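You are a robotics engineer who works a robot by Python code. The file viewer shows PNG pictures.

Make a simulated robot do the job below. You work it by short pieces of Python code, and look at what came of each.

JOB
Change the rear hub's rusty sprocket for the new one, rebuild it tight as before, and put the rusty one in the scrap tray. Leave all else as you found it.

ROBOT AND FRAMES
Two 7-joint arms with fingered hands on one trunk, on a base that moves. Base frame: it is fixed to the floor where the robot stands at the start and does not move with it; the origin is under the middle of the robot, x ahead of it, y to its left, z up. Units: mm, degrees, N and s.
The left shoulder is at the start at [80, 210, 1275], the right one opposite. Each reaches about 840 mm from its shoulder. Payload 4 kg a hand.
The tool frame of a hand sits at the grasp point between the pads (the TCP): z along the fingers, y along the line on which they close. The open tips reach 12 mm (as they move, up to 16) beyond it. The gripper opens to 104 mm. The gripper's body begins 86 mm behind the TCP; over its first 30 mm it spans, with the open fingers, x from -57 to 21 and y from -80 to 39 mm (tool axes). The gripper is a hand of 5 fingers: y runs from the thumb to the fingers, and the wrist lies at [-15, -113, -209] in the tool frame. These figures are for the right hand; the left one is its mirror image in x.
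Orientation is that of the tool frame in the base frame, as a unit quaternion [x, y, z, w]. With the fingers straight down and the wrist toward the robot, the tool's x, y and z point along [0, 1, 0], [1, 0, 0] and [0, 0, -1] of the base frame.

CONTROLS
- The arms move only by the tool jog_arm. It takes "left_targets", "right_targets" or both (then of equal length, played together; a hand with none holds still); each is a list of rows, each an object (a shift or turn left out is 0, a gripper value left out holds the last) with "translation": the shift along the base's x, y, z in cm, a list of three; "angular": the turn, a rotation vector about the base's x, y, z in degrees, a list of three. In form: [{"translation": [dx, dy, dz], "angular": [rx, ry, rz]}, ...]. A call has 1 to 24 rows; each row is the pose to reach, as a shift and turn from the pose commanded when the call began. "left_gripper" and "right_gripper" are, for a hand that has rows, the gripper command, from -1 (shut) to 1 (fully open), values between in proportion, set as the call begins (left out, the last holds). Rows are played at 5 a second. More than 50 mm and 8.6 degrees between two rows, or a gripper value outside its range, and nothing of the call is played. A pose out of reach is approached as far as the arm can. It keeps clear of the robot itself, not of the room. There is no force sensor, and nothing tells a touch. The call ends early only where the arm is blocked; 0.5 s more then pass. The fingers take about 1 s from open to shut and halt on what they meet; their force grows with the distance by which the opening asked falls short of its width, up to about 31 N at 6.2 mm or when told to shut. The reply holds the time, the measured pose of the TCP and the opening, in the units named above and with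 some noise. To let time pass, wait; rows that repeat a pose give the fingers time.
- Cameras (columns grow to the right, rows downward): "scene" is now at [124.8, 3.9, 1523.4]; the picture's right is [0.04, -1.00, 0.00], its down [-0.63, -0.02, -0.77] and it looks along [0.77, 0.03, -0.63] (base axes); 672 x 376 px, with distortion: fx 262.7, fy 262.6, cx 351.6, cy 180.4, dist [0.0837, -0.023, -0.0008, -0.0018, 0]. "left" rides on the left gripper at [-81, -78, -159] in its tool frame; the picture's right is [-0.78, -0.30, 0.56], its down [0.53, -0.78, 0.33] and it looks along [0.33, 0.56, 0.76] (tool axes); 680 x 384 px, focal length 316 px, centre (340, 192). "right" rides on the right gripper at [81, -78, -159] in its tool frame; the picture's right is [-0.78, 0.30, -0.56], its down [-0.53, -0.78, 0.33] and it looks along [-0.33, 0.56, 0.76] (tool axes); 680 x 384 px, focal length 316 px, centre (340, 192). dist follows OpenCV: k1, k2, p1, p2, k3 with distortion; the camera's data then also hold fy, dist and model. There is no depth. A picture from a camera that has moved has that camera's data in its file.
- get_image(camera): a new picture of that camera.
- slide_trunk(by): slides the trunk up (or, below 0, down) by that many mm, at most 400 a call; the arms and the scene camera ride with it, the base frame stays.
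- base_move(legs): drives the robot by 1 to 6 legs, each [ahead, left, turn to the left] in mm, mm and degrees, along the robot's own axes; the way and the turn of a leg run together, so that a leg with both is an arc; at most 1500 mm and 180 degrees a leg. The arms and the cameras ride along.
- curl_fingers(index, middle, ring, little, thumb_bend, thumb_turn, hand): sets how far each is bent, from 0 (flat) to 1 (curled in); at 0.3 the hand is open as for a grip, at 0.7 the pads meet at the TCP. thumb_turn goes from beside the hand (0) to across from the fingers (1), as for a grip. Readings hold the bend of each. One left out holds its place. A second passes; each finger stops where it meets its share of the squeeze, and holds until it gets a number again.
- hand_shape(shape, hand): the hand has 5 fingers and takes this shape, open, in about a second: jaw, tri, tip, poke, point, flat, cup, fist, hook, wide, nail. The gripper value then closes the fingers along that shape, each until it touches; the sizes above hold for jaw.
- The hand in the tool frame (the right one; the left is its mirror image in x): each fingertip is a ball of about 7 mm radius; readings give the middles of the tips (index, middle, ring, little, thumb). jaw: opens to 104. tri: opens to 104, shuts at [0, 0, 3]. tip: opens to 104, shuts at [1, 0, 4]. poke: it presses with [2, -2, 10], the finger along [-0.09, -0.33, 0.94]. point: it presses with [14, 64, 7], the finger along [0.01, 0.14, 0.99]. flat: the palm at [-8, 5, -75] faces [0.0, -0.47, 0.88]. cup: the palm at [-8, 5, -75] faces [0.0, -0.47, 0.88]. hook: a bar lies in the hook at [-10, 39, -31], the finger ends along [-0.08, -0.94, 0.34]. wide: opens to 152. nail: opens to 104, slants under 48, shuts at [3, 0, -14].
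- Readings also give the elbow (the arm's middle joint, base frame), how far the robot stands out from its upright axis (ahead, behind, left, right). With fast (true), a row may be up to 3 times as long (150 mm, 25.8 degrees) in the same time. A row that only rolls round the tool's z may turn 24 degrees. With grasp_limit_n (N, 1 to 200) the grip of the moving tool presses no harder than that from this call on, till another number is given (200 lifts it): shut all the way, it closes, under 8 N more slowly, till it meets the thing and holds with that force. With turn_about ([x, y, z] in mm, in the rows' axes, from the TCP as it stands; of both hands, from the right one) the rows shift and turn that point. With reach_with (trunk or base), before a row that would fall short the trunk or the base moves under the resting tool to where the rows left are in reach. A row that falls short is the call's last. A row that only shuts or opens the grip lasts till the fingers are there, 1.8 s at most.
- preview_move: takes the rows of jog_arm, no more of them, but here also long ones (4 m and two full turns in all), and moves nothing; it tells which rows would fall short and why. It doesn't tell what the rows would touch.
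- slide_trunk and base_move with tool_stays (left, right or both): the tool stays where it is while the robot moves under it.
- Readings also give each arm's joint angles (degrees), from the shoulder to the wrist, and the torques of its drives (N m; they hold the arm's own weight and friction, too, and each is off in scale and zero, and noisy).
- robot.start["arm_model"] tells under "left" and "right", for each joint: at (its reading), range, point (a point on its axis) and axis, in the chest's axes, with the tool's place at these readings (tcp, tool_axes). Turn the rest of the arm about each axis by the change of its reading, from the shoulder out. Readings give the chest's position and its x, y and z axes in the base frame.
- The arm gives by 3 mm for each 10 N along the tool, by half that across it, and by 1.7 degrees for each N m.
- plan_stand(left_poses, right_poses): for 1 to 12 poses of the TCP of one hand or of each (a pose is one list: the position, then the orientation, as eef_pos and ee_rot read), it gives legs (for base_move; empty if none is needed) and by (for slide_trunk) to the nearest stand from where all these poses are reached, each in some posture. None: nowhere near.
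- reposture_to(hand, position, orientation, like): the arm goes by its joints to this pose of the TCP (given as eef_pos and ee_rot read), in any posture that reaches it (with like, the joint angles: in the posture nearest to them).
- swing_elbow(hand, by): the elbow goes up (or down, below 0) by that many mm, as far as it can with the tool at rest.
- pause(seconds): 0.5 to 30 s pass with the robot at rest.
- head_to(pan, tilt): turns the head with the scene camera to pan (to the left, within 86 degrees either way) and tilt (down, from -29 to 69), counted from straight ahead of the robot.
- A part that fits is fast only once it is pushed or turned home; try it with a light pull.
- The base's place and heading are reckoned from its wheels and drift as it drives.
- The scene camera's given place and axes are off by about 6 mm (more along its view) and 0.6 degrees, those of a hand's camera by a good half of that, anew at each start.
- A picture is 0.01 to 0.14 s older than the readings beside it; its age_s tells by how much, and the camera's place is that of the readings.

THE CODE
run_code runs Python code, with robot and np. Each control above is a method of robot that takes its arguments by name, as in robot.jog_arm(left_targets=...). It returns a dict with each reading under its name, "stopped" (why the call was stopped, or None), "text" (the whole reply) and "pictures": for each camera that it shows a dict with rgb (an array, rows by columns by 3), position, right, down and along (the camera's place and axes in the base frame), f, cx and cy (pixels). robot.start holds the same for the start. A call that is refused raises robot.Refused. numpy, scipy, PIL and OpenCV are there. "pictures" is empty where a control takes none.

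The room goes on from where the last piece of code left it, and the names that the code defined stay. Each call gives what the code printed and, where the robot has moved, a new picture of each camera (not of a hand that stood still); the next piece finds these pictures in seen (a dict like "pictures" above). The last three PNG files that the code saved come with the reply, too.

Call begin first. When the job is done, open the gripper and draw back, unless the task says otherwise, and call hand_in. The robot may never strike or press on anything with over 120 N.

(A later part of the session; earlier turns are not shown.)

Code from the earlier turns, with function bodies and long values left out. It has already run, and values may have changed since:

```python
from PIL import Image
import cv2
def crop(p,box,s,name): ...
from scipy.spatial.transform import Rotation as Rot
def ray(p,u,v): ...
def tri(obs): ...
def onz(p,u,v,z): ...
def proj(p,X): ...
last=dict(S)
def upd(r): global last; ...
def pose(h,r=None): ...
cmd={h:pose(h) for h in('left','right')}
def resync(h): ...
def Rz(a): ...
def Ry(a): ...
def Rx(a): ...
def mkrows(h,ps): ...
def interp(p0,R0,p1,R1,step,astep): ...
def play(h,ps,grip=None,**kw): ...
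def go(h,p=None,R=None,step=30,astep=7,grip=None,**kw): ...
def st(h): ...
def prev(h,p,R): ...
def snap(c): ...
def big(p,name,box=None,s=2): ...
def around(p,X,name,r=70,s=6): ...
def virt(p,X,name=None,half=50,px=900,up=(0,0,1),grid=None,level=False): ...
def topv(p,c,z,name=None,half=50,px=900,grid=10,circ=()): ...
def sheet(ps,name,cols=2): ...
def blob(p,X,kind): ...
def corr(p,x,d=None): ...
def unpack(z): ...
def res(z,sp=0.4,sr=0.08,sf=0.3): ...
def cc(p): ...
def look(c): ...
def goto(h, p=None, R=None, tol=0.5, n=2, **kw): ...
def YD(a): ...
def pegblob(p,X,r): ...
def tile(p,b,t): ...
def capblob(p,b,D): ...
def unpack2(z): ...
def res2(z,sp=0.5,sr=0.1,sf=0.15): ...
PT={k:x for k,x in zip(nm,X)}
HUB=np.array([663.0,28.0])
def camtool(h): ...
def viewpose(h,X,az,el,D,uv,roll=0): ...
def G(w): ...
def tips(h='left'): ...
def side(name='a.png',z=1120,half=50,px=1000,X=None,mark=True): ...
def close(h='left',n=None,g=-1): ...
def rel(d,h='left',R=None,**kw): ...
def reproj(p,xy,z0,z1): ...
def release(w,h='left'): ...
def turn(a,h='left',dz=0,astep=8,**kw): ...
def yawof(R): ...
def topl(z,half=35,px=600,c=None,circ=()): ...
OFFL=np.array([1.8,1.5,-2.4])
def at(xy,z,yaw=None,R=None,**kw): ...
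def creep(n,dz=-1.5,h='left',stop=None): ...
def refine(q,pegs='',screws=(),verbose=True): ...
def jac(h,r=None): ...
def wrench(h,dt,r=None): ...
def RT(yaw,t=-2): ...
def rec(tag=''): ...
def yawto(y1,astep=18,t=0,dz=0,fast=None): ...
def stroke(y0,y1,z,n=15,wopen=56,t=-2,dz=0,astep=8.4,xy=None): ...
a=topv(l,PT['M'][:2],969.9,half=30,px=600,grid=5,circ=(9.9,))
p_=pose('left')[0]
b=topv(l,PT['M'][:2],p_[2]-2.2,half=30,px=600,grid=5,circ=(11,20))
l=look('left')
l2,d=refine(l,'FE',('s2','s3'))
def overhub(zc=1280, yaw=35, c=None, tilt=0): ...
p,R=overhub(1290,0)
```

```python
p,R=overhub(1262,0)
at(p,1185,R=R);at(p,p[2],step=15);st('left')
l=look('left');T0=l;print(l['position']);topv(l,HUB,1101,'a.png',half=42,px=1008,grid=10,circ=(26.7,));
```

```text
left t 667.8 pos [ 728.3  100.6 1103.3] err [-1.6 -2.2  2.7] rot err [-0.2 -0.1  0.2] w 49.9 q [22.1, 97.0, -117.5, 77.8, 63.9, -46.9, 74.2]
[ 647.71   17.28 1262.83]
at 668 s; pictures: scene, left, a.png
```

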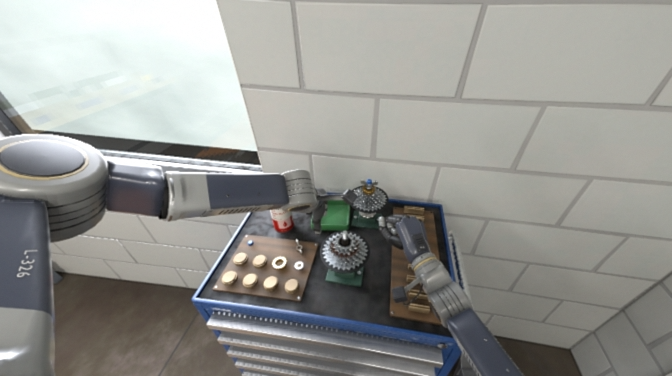

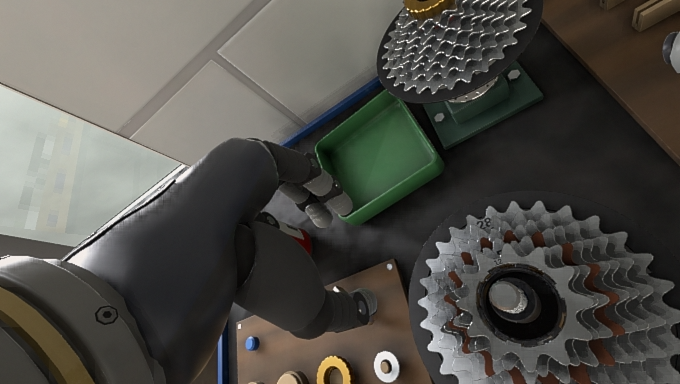

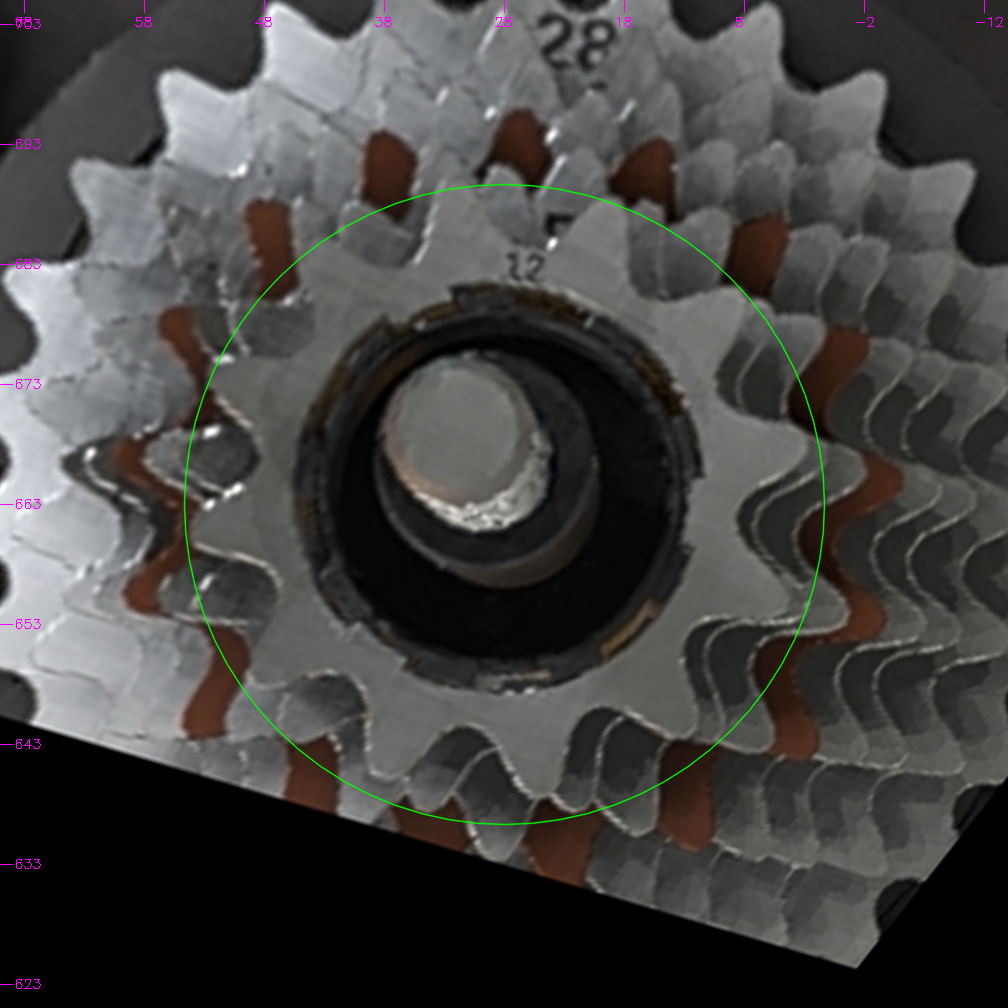

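```python
rel([0,0,70]);at(HUB,1175,R=RT(-96.5,0),grip=G(64),astep=8.4);at(HUB,1120,step=15);goto('left',[*HUB,1104],step=4);st('left');print(tips().round(1)[[0,1,4]],cmd['left'][0]-OFFL)
ims=[side(None,z=1105,half=45,px=800)[1]];ims2=[topl(1101,half=45,px=800)]
close(n=5);ims.append(side(None,z=1105,half=45,px=800)[1]);st('left');ims2.append(topl(1101,half=45,px=800))
Image.fromarray(np.vstack([np.hstack(ims),np.hstack(ims2)])).save('a.png')
```

```text
left t 675.3 pos [ 664.    27.9 1104.6] err [-1.4 -1.9  3.2] rot err [-0.2  0.1 -0. ] w 64.0 q [20.3, 78.3, -88.6, 55.7, 114.0, -68.2, -69.2]
[[ 651.6  -10.  1100.9]
 [ 667.2  -11.7 1100.7]
 [ 668.1   67.7 1102.1]] [ 663.6   28.3 1103.8]
closed w 46.0 tips [[-8.4, 30.3, 4.0], [9.5, 29.7, 3.7]] [-0.5, -33.2, 3.7]
left t 677.3 pos [ 664.2   27.8 1104.8] err [-1.2 -2.   3.4] rot err [-0.2  0.1 -0. ] w 46.0 q [20.3, 78.2, -88.5, 55.6, 114.0, -68.3, -69.3]
at 677 s; pictures: scene, left, a.png
```

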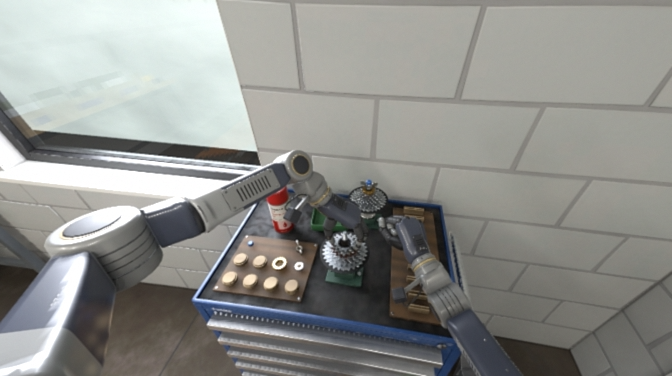

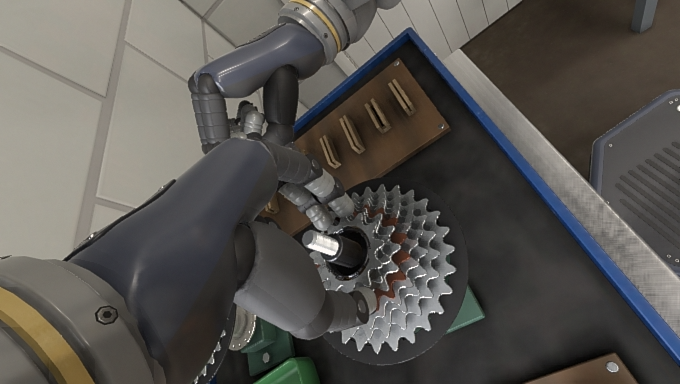

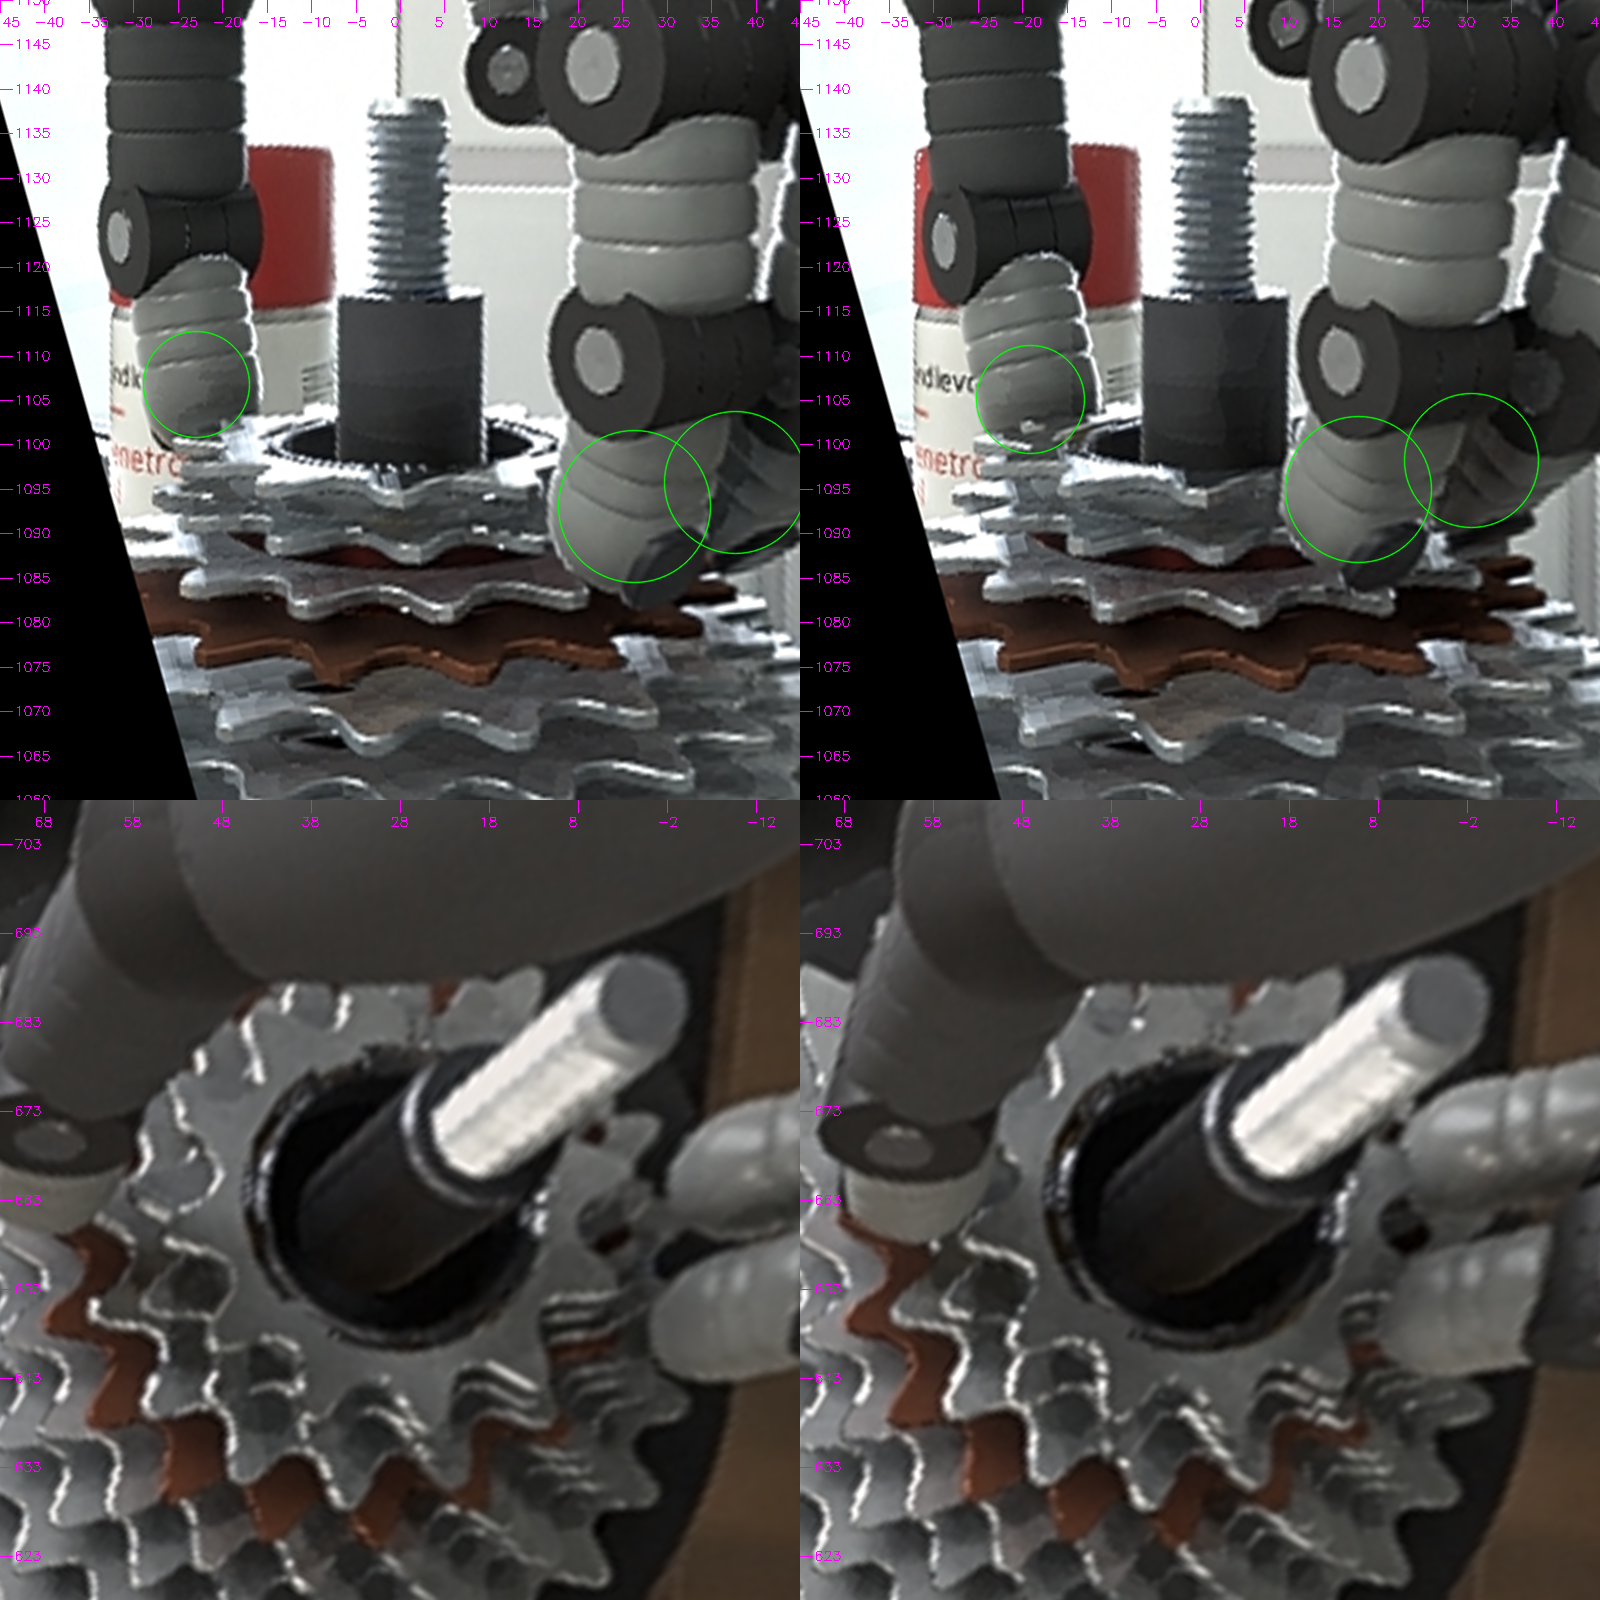

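```python
ims=[]
rel([0,0,3],step=1);rec();ims.append(side(None,z=1110,half=45,px=600)[1])
rel([0,0,9],step=1.5);rec();ims.append(side(None,z=1110,half=45,px=600)[1])
upd(robot.pause(seconds=4));rec();ims.append(side(None,z=1110,half=45,px=600)[1])
Image.fromarray(np.hstack(ims)).save('a.png')
```

```text
-96.5 err [-0.2 -1.  -0.8] rerr -0.0 tq [0.52, 14.6, 4.74, 1.65, 0.25, 0.16, 0.34] [[-9.1, 29.0, 4.1], [7.9, 28.7, 4.2], [0.3, -31.0, 2.7]]
 -96.5 err [0.6 1.3 0.1] rerr -0.0 tq [0.24, 13.79, 4.85, 2.19, 0.61, 0.23, 0.23] [[-9.1, 24.8, 3.4], [8.9, 24.6, 3.9], [-0.5, -28.9, 3.7]]
 -96.5 err [ 0.5  1.3 -0.1] rerr -0.0 tq [0.48, 14.06, 5.23, 2.12, 0.52, 0.38, 0.24] [[-8.4, 23.6, 4.0], [7.5, 25.3, 4.2], [0.3, -28.7, 2.7]]
at 684 s; pictures: scene, left, a.png
```

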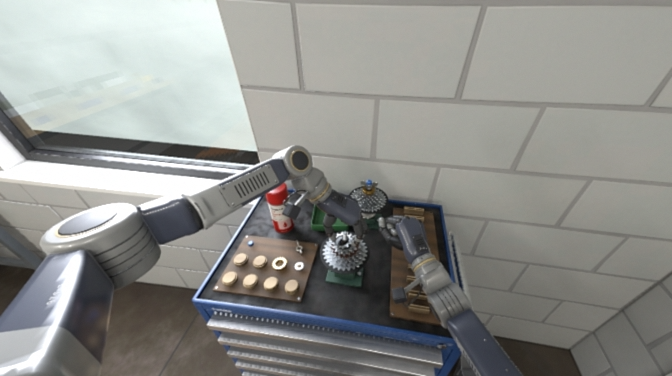

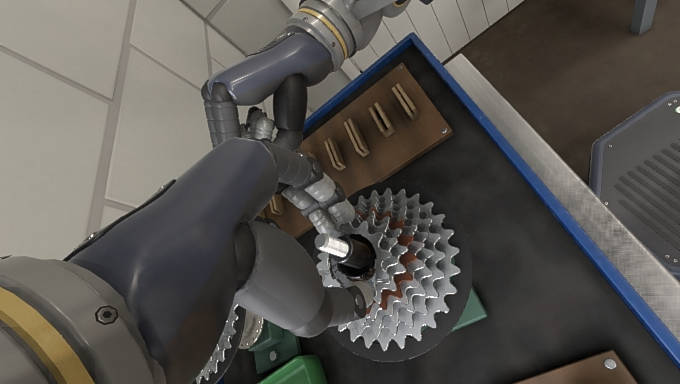

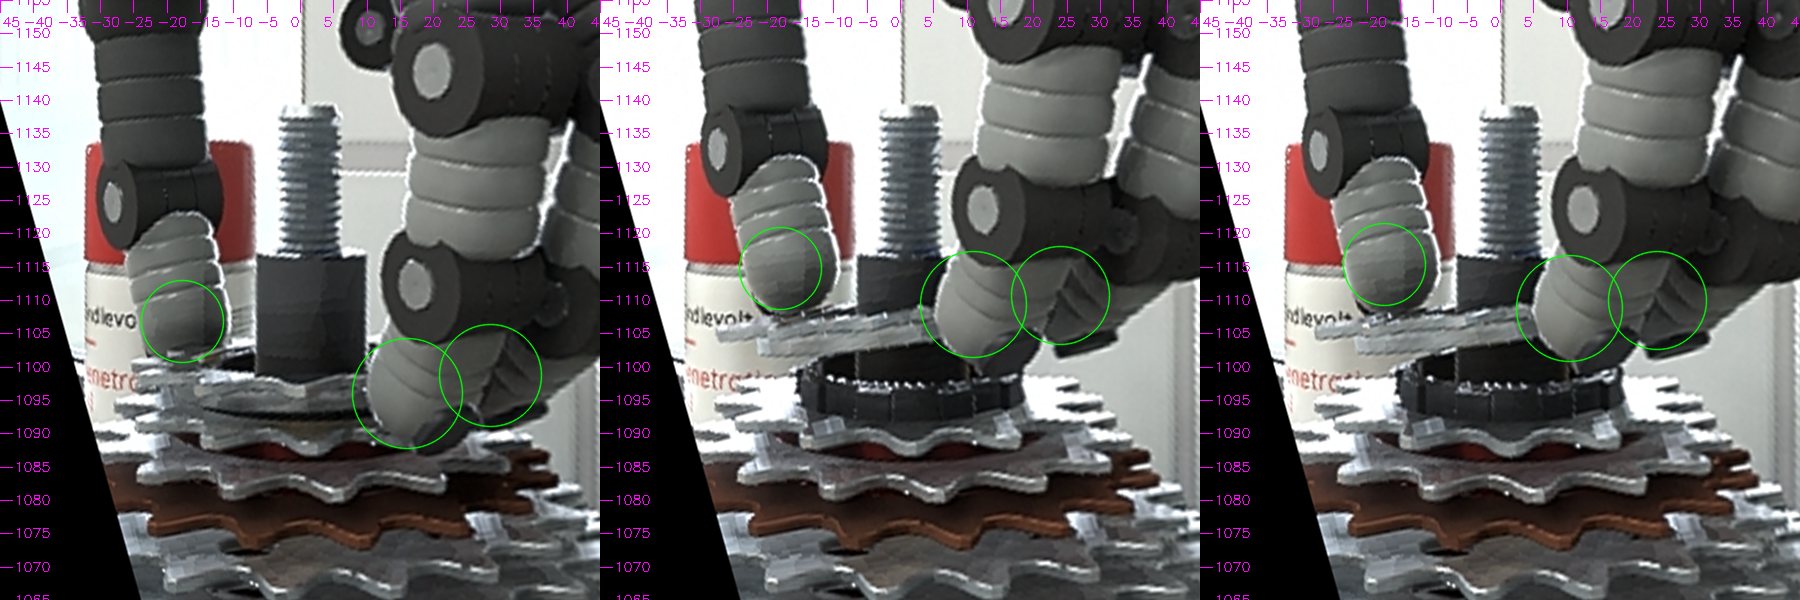

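```python
q,a=side(None,z=1110,half=35,px=900,mark=False);b=topl(1108,half=40,px=900)
Image.fromarray(np.hstack([a,b])).save('a.png');print(tips().round(1))
```

```text
[[ 653.1    7.1 1111.8]
 [ 668.7    3.6 1111.6]
 [ 689.9   31.5 1179.2]
 [ 701.7   31.5 1185. ]
 [ 667.7   58.1 1112.9]]
at 684 s; pictures: a.png
```

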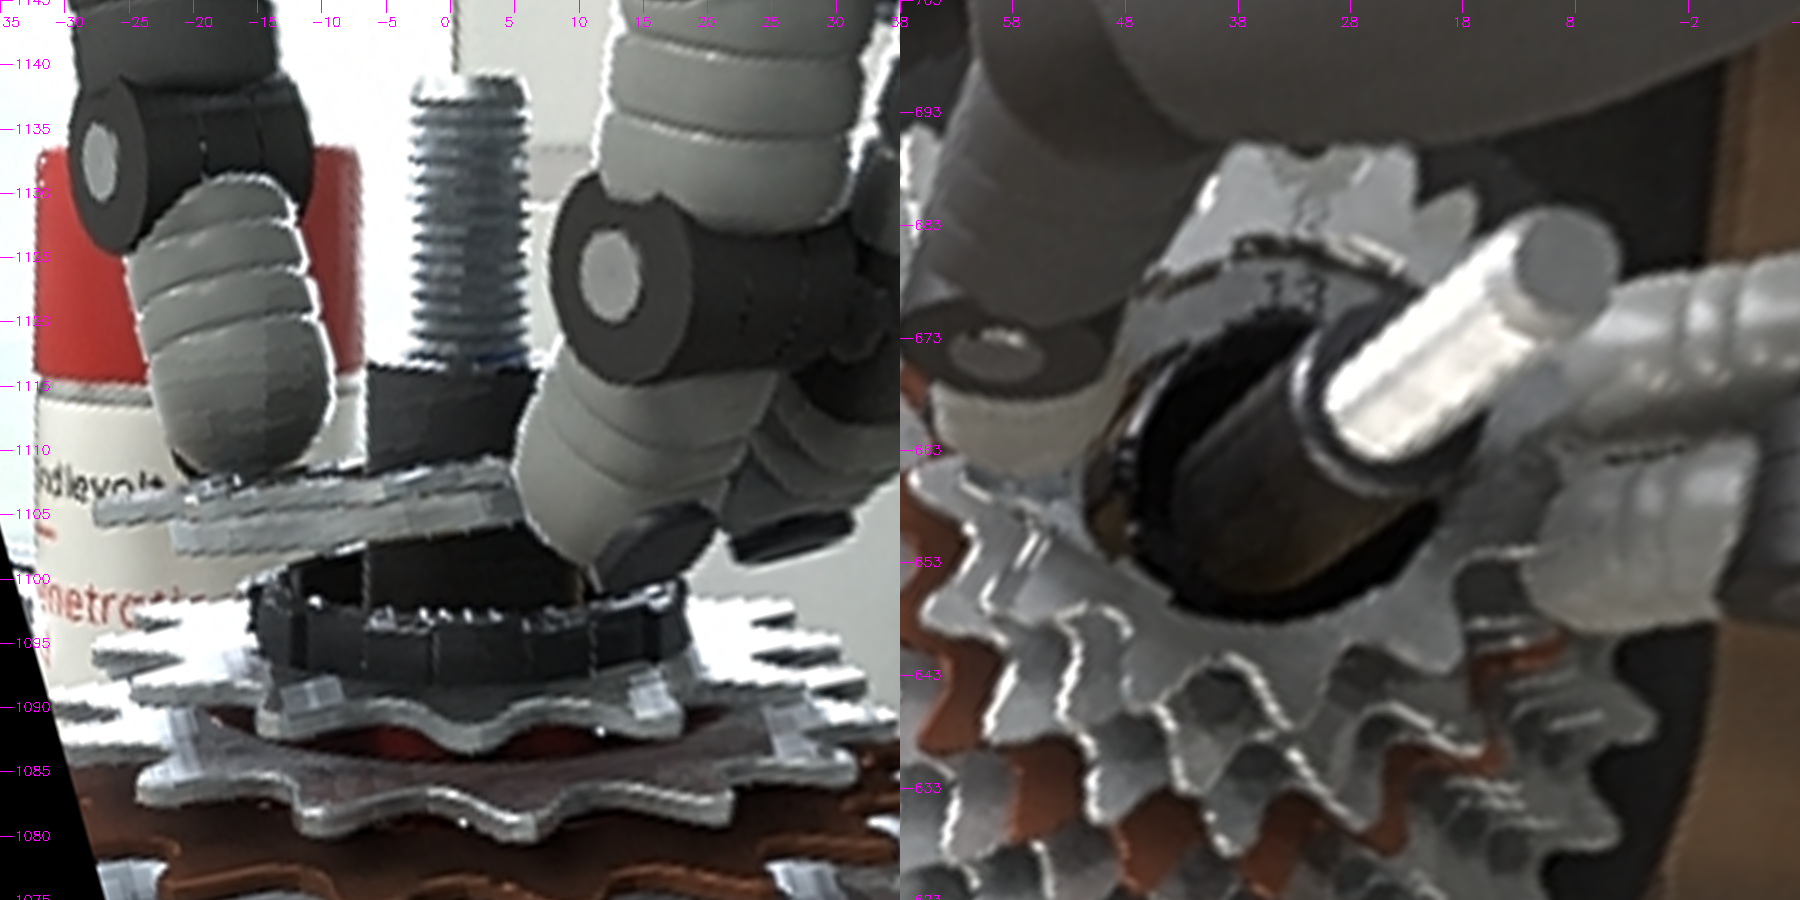

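```python
def rot_about(pt,Rd,h='left',shift=(0,0,0),**kw):
    p0,R0=cmd[h];pt=np.array(pt,float)+(OFFL if h=='left' else 0)
    return go(h,pt+Rd.apply(p0-pt)+np.array(shift,float),Rd*R0,**kw)
xt=cmd['left'][1].apply([1,0,0])
rot_about([664,33,1107],Rot.from_rotvec(xt*8,degrees=True),shift=(-0.5,-4.5,0),astep=2,step=2);rec()
q,a=side(None,z=1110,half=35,px=800,mark=False);b=topl(1107.5,half=40,px=800,circ=(17.3,))
Image.fromarray(np.hstack([a,b])).save('a.png')
```

```text
-96.5 err [ 0.5 -0.3  0.8] rerr -0.1 tq [0.42, 14.55, 5.25, 1.18, 0.3, 0.26, 0.27] [[-8.9, 25.5, 4.1], [7.5, 25.3, 4.2], [-0.7, -29.0, 3.2]]
at 685 s; pictures: scene, left, a.png
```

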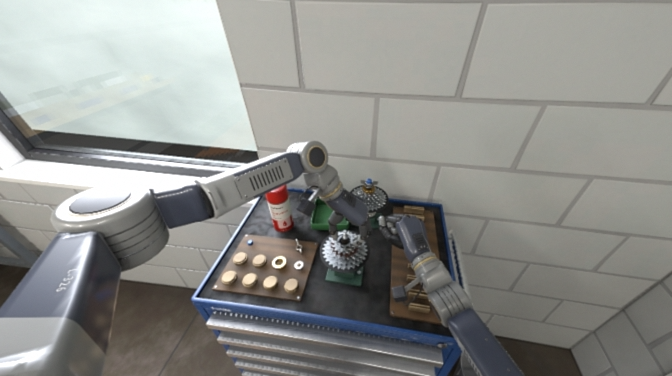

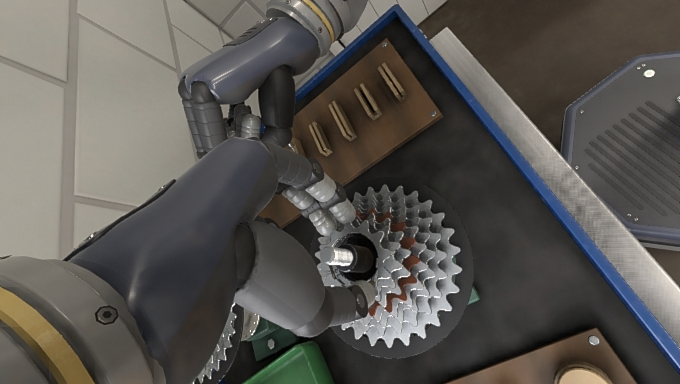

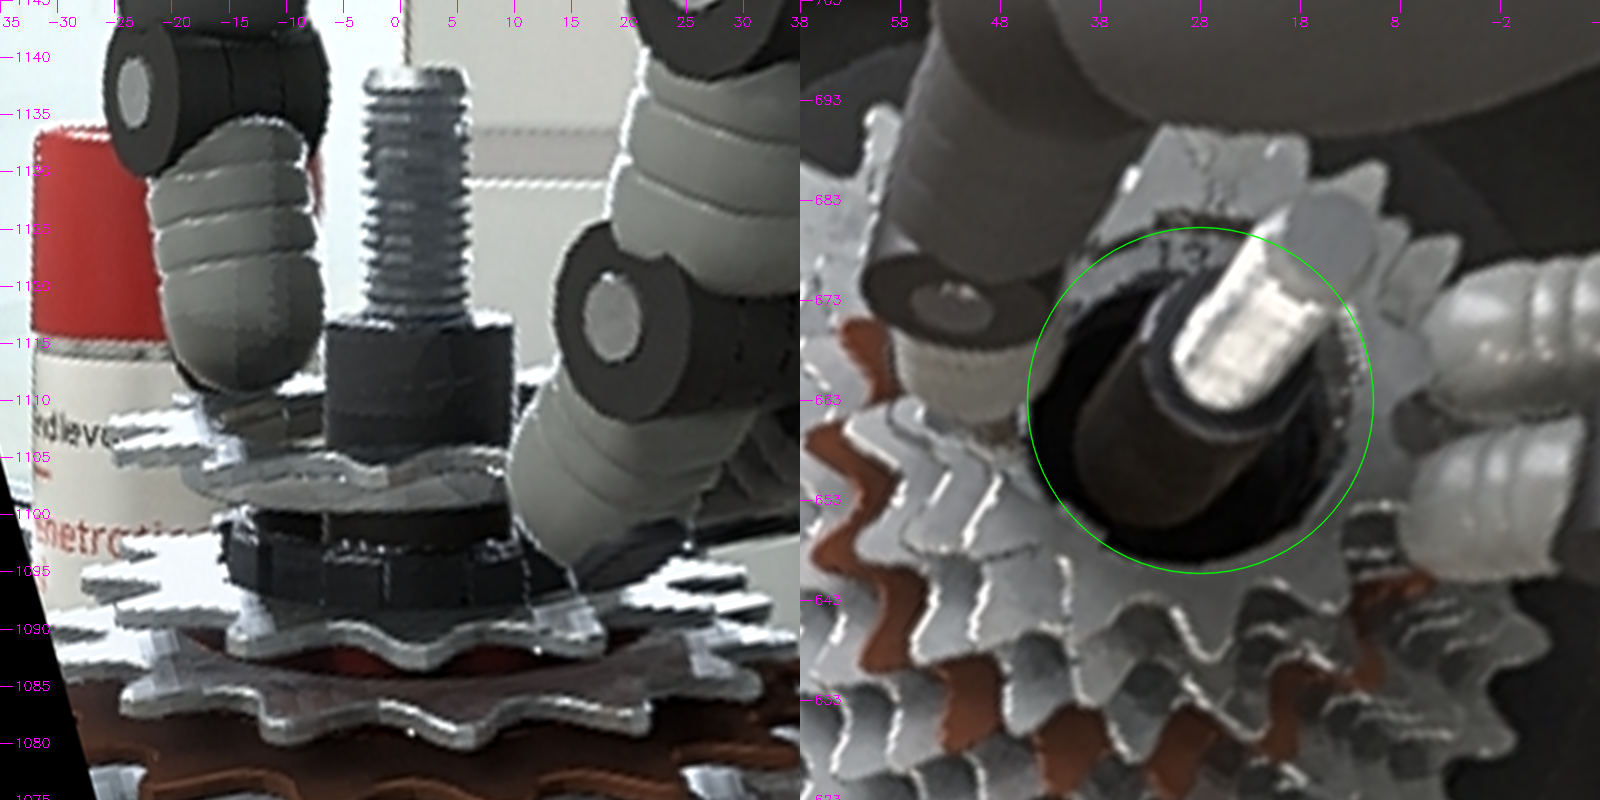

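```python
rot_about([664,28,1107],Rot.from_rotvec(xt*3,degrees=True),shift=(-0.4,0,0),astep=2,step=2)
creep(5,-1.3)
q,a=side(None,z=1105,half=35,px=600,mark=False)
release(66);rel([0,0,15],step=5)
q,b=side(None,z=1105,half=35,px=600,mark=False);c_=topl(1101,half=35,px=600,circ=(17.3,))
Image.fromarray(np.hstack([a,b,c_])).save('a.png')
```

```text
z 1113.9 cmd 1113.5 err [ 1.  -1.2  0.4] tq [0.3, 14.1, 4.82, 1.05, 0.28, 0.44] w 37.0
z 1113.2 cmd 1112.2 err [-0.3 -0.7  1. ] tq [0.21, 13.95, 4.65, 0.61, 0.27, 0.41] w 37.0
z 1110.8 cmd 1110.9 err [ 0.2 -1.2 -0.1] tq [0.51, 13.84, 4.59, 1.55, 0.22, 0.33] w 37.0
z 1109.7 cmd 1109.6 err [-0.2 -1.7  0.1] tq [0.41, 13.47, 4.41, 1.01, 0.03, 0.29] w 37.0
z 1109.5 cmd 1108.3 err [-0.  -0.2  1.2] tq [0.9, 12.31, 3.67, 1.4, -0.09, 0.04] w 37.0
at 692 s; pictures: scene, left, a.png
```

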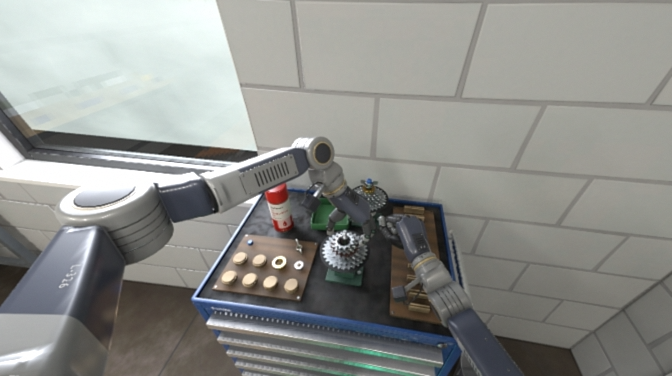

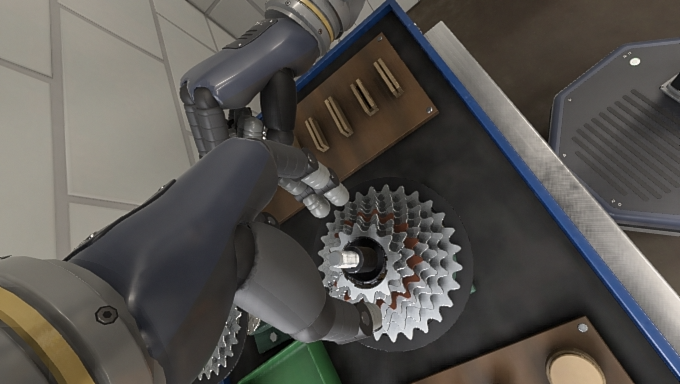

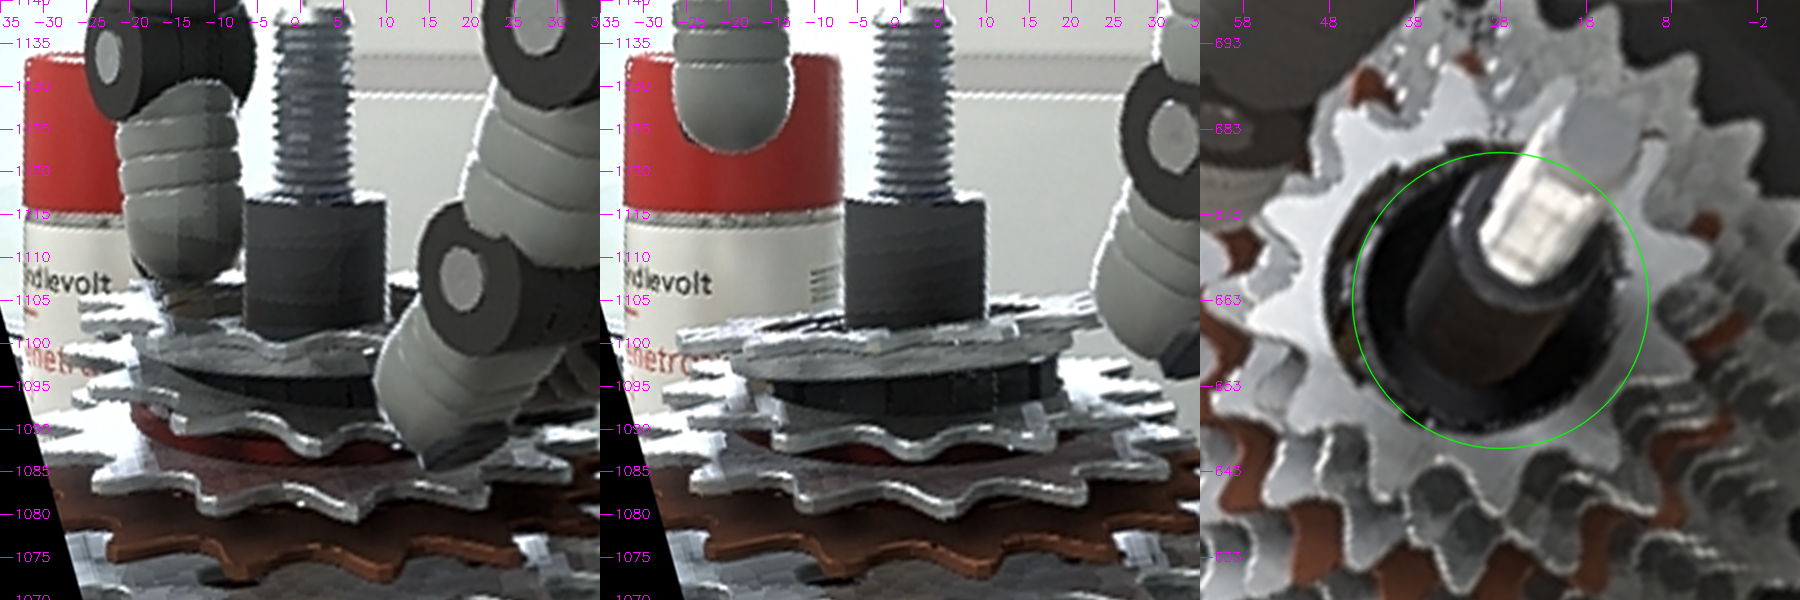

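```python
rel([0,0,25]);R=YD(-16)*Ry(-8)*Rx(-1)
at([663.3,30],1135,R=R,astep=8);goto('left',[663.3,30,1115],step=8);goto('left',[663.3,30,1106.3],step=3);st('left');print(tips().round(1)[[0,1,4]])
ims=[side(None,z=1105,half=45,px=700)[1]]
close(n=5);ims.append(side(None,z=1105,half=45,px=700)[1]);rec()
rel([0,0,8],step=1);ims.append(side(None,z=1105,half=45,px=700)[1]);rec()
Image.fromarray(np.hstack(ims)).save('a.png')
```

```text
left t 699.8 pos [ 663.8   28.6 1107.4] err [-0.9 -1.4  3.3] rot err [ 0.  -0.2 -0.1] w 68.6 q [25.9, 93.9, -112.5, 90.1, 58.8, -40.2, 71.0]
[[ 699.5    8.1 1105.4]
 [ 704.2   24.2 1104.2]
 [ 623.4   39.7 1102.9]]
closed w 45.6 tips [[-9.7, 27.5, 4.0], [9.0, 29.9, 3.2]] [0.3, -33.5, 3.7]
 -15.9 err [1.  0.2 1. ] rerr -0.1 tq [0.51, 11.67, 4.77, 0.74, -0.57, 0.41, 0.2] [[-9.7, 27.5, 4.0], [9.0, 29.9, 3.2], [0.3, -33.5, 3.7]]
 -15.9 err [ 0.1  1.1 -0.1] rerr -0.1 tq [-0.59, 12.52, 5.75, 0.22, -0.62, 0.45, 0.25] [[-9.7, 27.5, 4.0], [9.4, 29.0, 3.9], [0.3, -33.5, 3.7]]
at 704 s; pictures: scene, left
```

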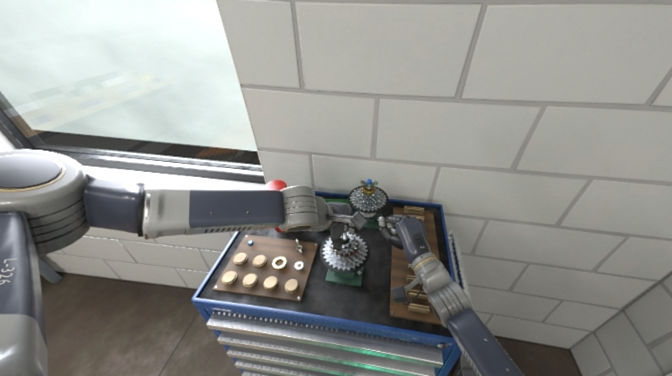

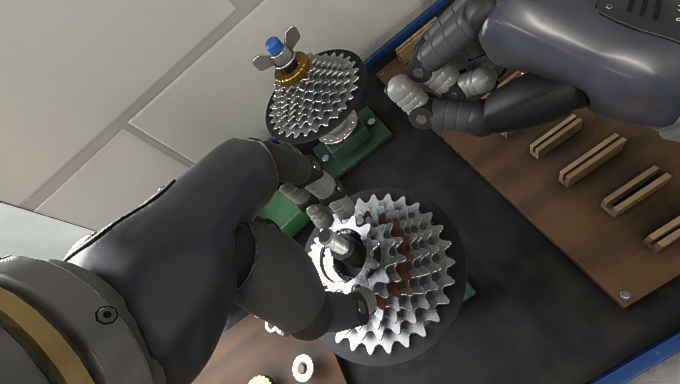

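```python
go('left',cmd['left'][0]+[0,-1.5,3],YD(-16)*Rx(-1),astep=2);rec()
ims=[cv2.resize(ims[1],(600,600)),side(None,z=1115,half=45,px=600)[1],topl(1114,half=40,circ=(17.3,))]
Image.fromarray(np.hstack(ims)).save('a.png')
```

```text
-16.0 err [ 0.8  0.2 -0.9] rerr 0.2 tq [0.58, 12.47, 4.89, 0.46, -0.75, 0.28, 0.23] [[-9.7, 27.5, 4.0], [9.4, 29.0, 3.9], [0.3, -33.5, 3.7]]
at 705 s; pictures: scene, left, a.png
```

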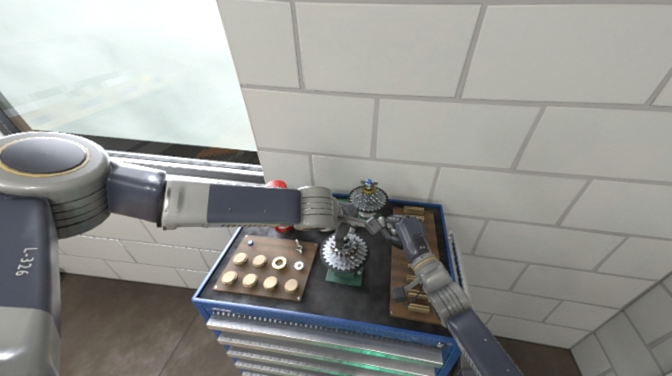

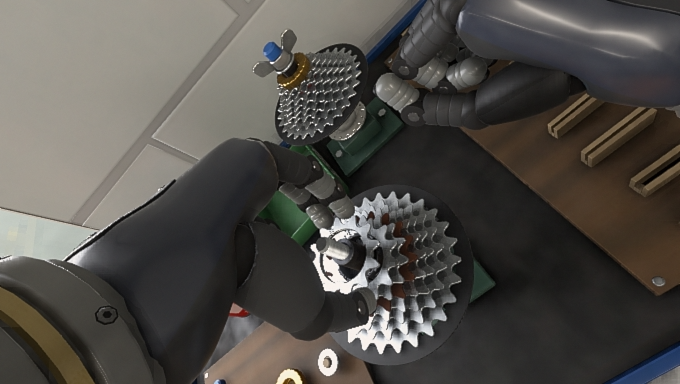

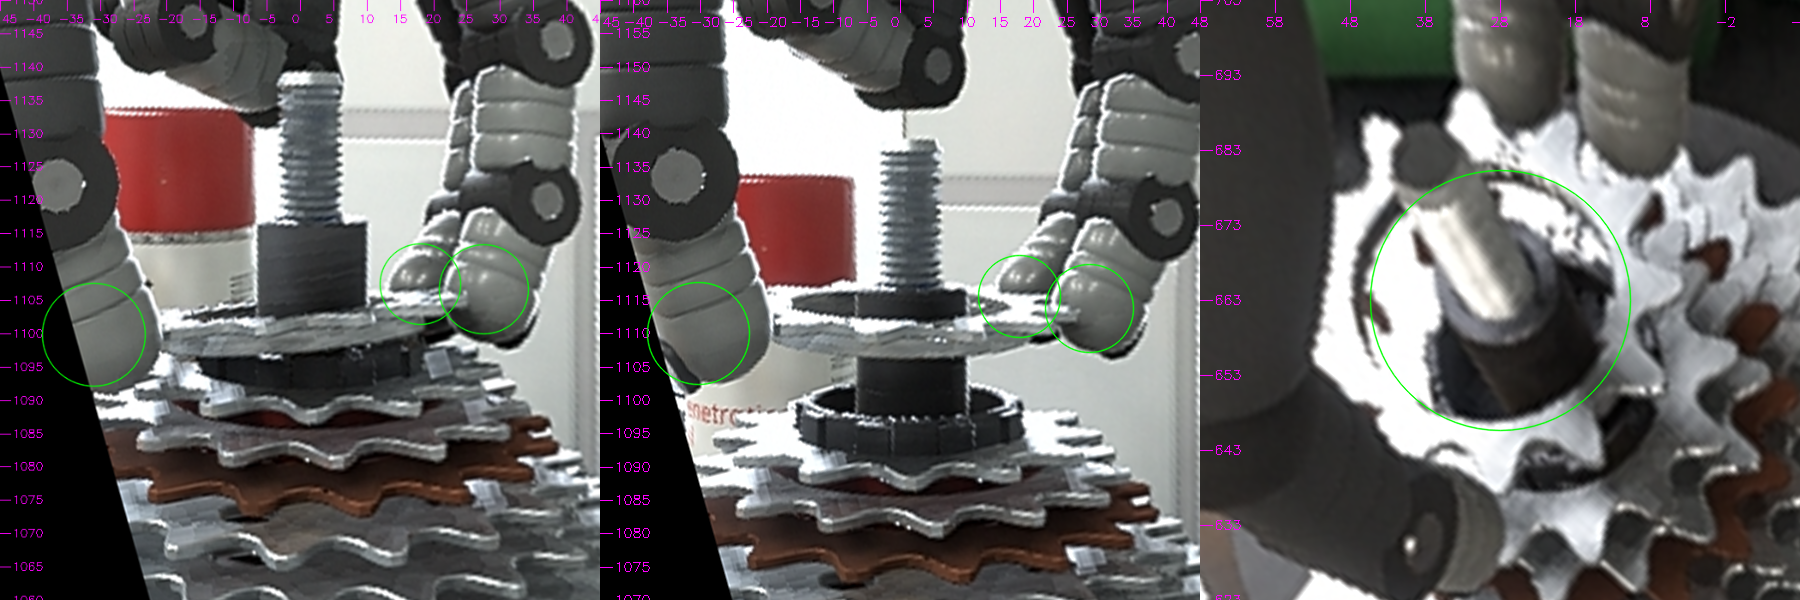

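```python
rel([0,0,45],step=5);rel([0,0,15],step=8);rec()
def carry(xy,z,R=None,step=16): return at(xy,z,R=R,step=step,astep=4)
carry([645,200],1175,RT(-52,-1));carry(PT['C'],1090);carry(PT['C'],1012,step=12);rec()
def pegview(k,dz,name='a.png',half=45,others='ABCDEFM',circ=(17.3,26.7)):
    l=look('left');p_=l['position']-pose('left')[1].apply(camtool('left')[0])
    l2,d=refine(l,[o for o in others if o!=k],())
    zt=pose('left')[0][2]+dz+d[2]
    a=topv(l2,PT[k][:2],PT[k][2],half=half,px=810,grid=10,circ=(16.3,));b=topv(l2,PT[k][:2],zt,half=half,px=810,grid=10,circ=circ)
    Image.fromarray(np.hstack([a,b])).save(name);print('plate z',zt);return l2
l2=pegview('C',-2.5,others='ABDEF')
```

```text
-16.0 err [0.  0.2 0.3] rerr 0.2 tq [-0.19, 11.78, 5.62, -0.97, -0.79, 0.33, 0.21] [[-7.9, 28.4, 4.0], [9.4, 29.0, 3.9], [0.5, -33.5, 3.2]]
 -52.0 err [-0.2 -0.3 -0. ] rerr 0.2 tq [0.93, 11.54, 4.95, 3.21, 0.33, 0.47, 0.24] [[-9.2, 27.4, 4.0], [9.4, 29.0, 3.9], [0.5, -33.5, 3.2]]
refine ['A', 'B', 'D', 'E', 'F'] [-1.64  0.16  3.73  0.37  0.02  0.21] rms 4.84
plate z 1013.2329370716465
at 716 s; pictures: scene, left, a.png
```

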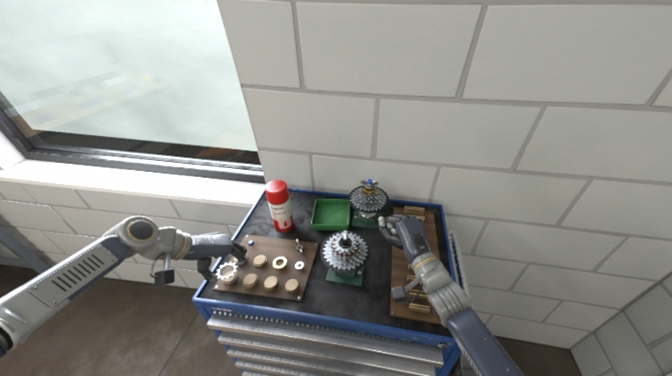

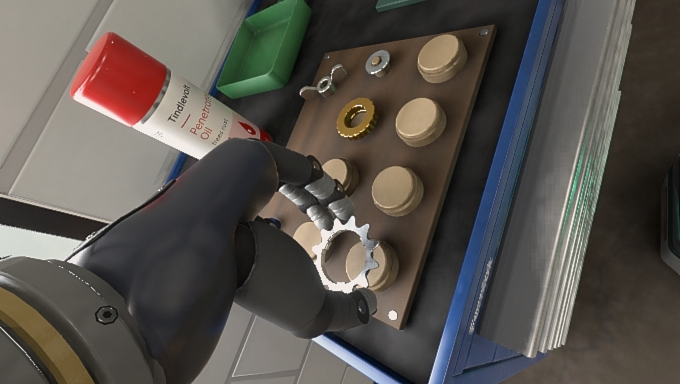

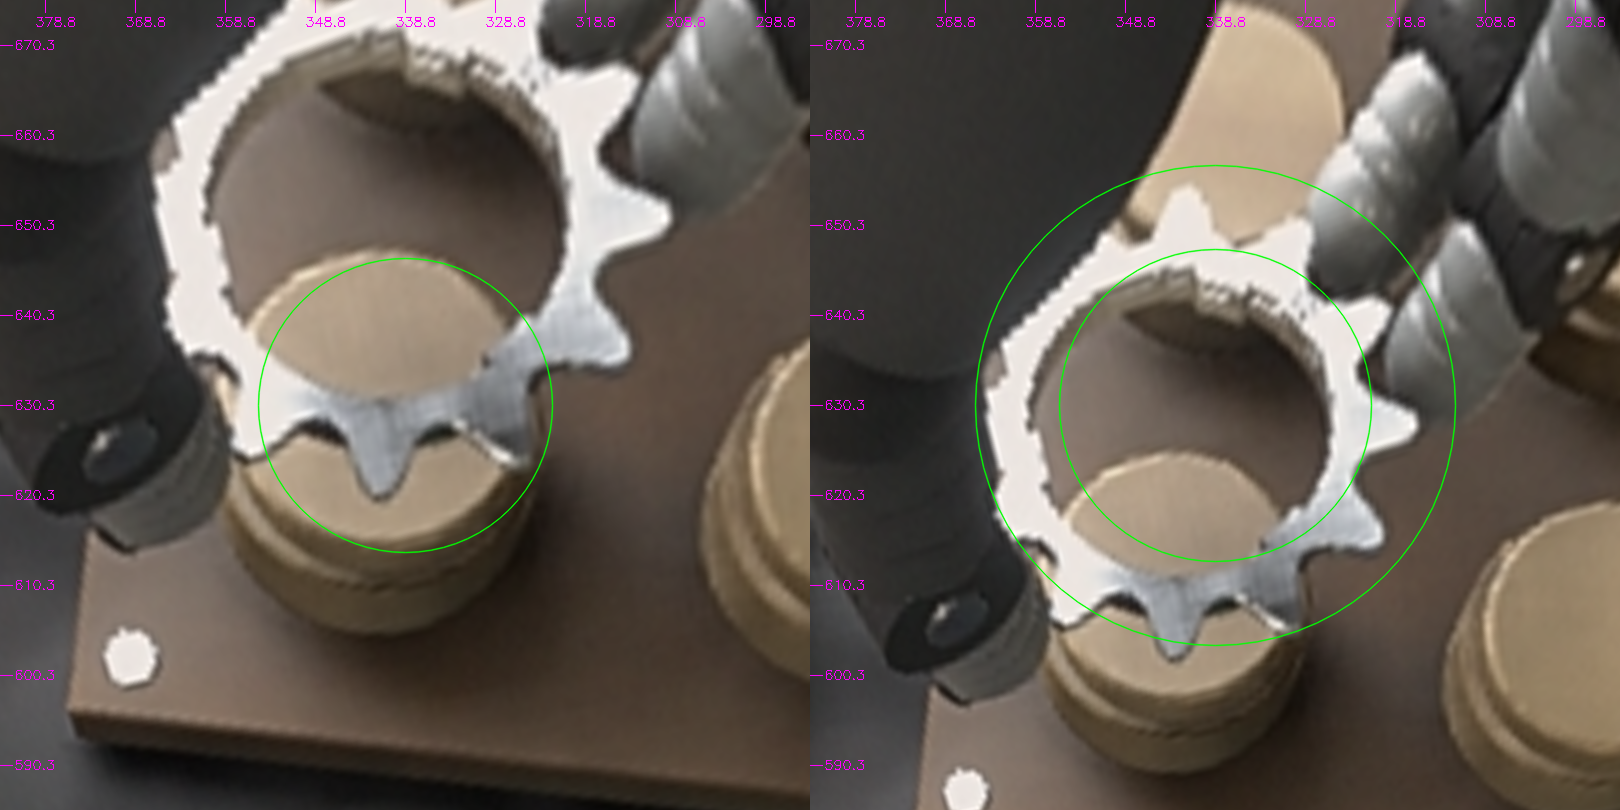

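```python
l2=pegview('C',-2.5,others='DEF')
```

```text
refine ['D', 'E', 'F'] [ 0.49 -0.15  0.24  0.04 -0.04 -0.14] rms 0.42
plate z 1009.742109054709
at 716 s; pictures: a.png
```

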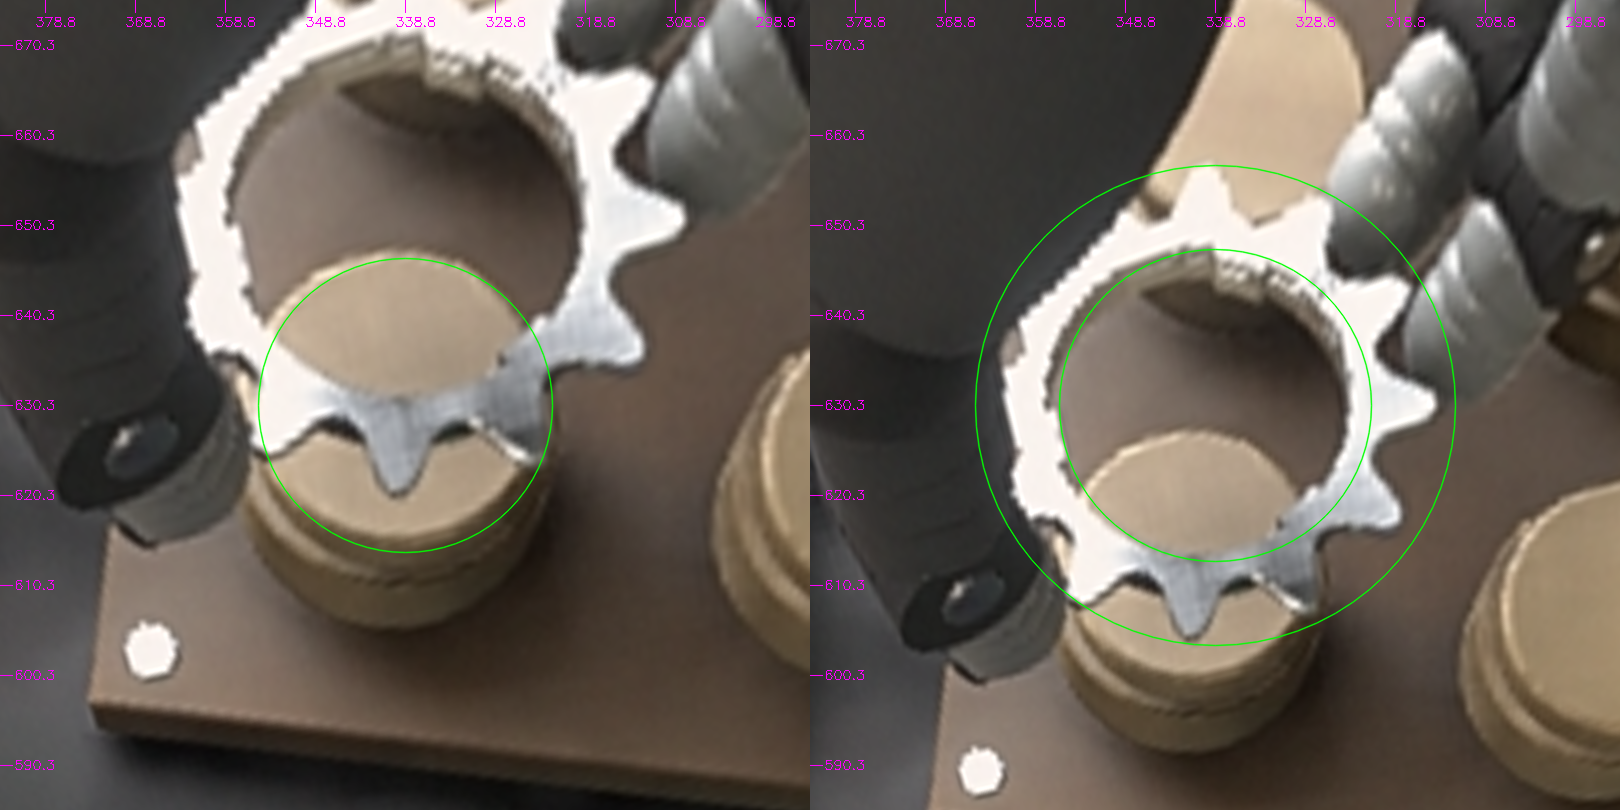

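```python
rel([0.7,-1.7,-21.5],step=6);rec()
a=topl(987,half=35,c=PT['C'][:2],circ=(17.3,))
creep(5,-1.3);rec()
b=topl(981.4,half=35,c=PT['C'][:2],circ=(17.3,))
Image.fromarray(np.hstack([a,b])).save('a.png')
```

```text
-52.0 err [ 0.1  0.8 -0. ] rerr 0.2 tq [0.55, 12.05, 5.18, 3.26, 0.34, 0.44, 0.27] [[-9.2, 27.4, 4.0], [9.4, 29.0, 3.9], [0.5, -33.5, 3.2]]
z 990.3 cmd 989.2 err [0.8 0.4 1.1] tq [-0.45, 11.13, 4.58, 3.76, 0.51, 0.42] w 44.8
z 987.2 cmd 987.9 err [-0.9 -0.8 -0.7] tq [0.57, 11.58, 5.18, 3.22, 0.36, 0.37] w 39.2
z 986.2 cmd 986.6 err [-1.2  0.6 -0.4] tq [-0.71, 11.09, 4.81, 3.29, 0.52, 0.49] w 33.1
z 985.8 cmd 985.3 err [-0.8  0.5  0.5] tq [-0.66, 10.51, 4.37, 2.61, 0.28, 0.61] w 29.5
z 985.9 cmd 984.0 err [-1.4  0.1  1.9] tq [-0.29, 9.99, 3.63, 2.96, 0.08, 0.64] w 28.6
 -52.0 err [-1.4  0.1  1.9] rerr 0.2 tq [-0.29, 9.99, 3.63, 2.96, 0.08, 0.64, 0.21] [[-9.3, 17.8, 2.9], [9.1, 21.3, 2.9], [-0.3, -22.8, 2.7]]
at 720 s; pictures: scene, left, a.png
```

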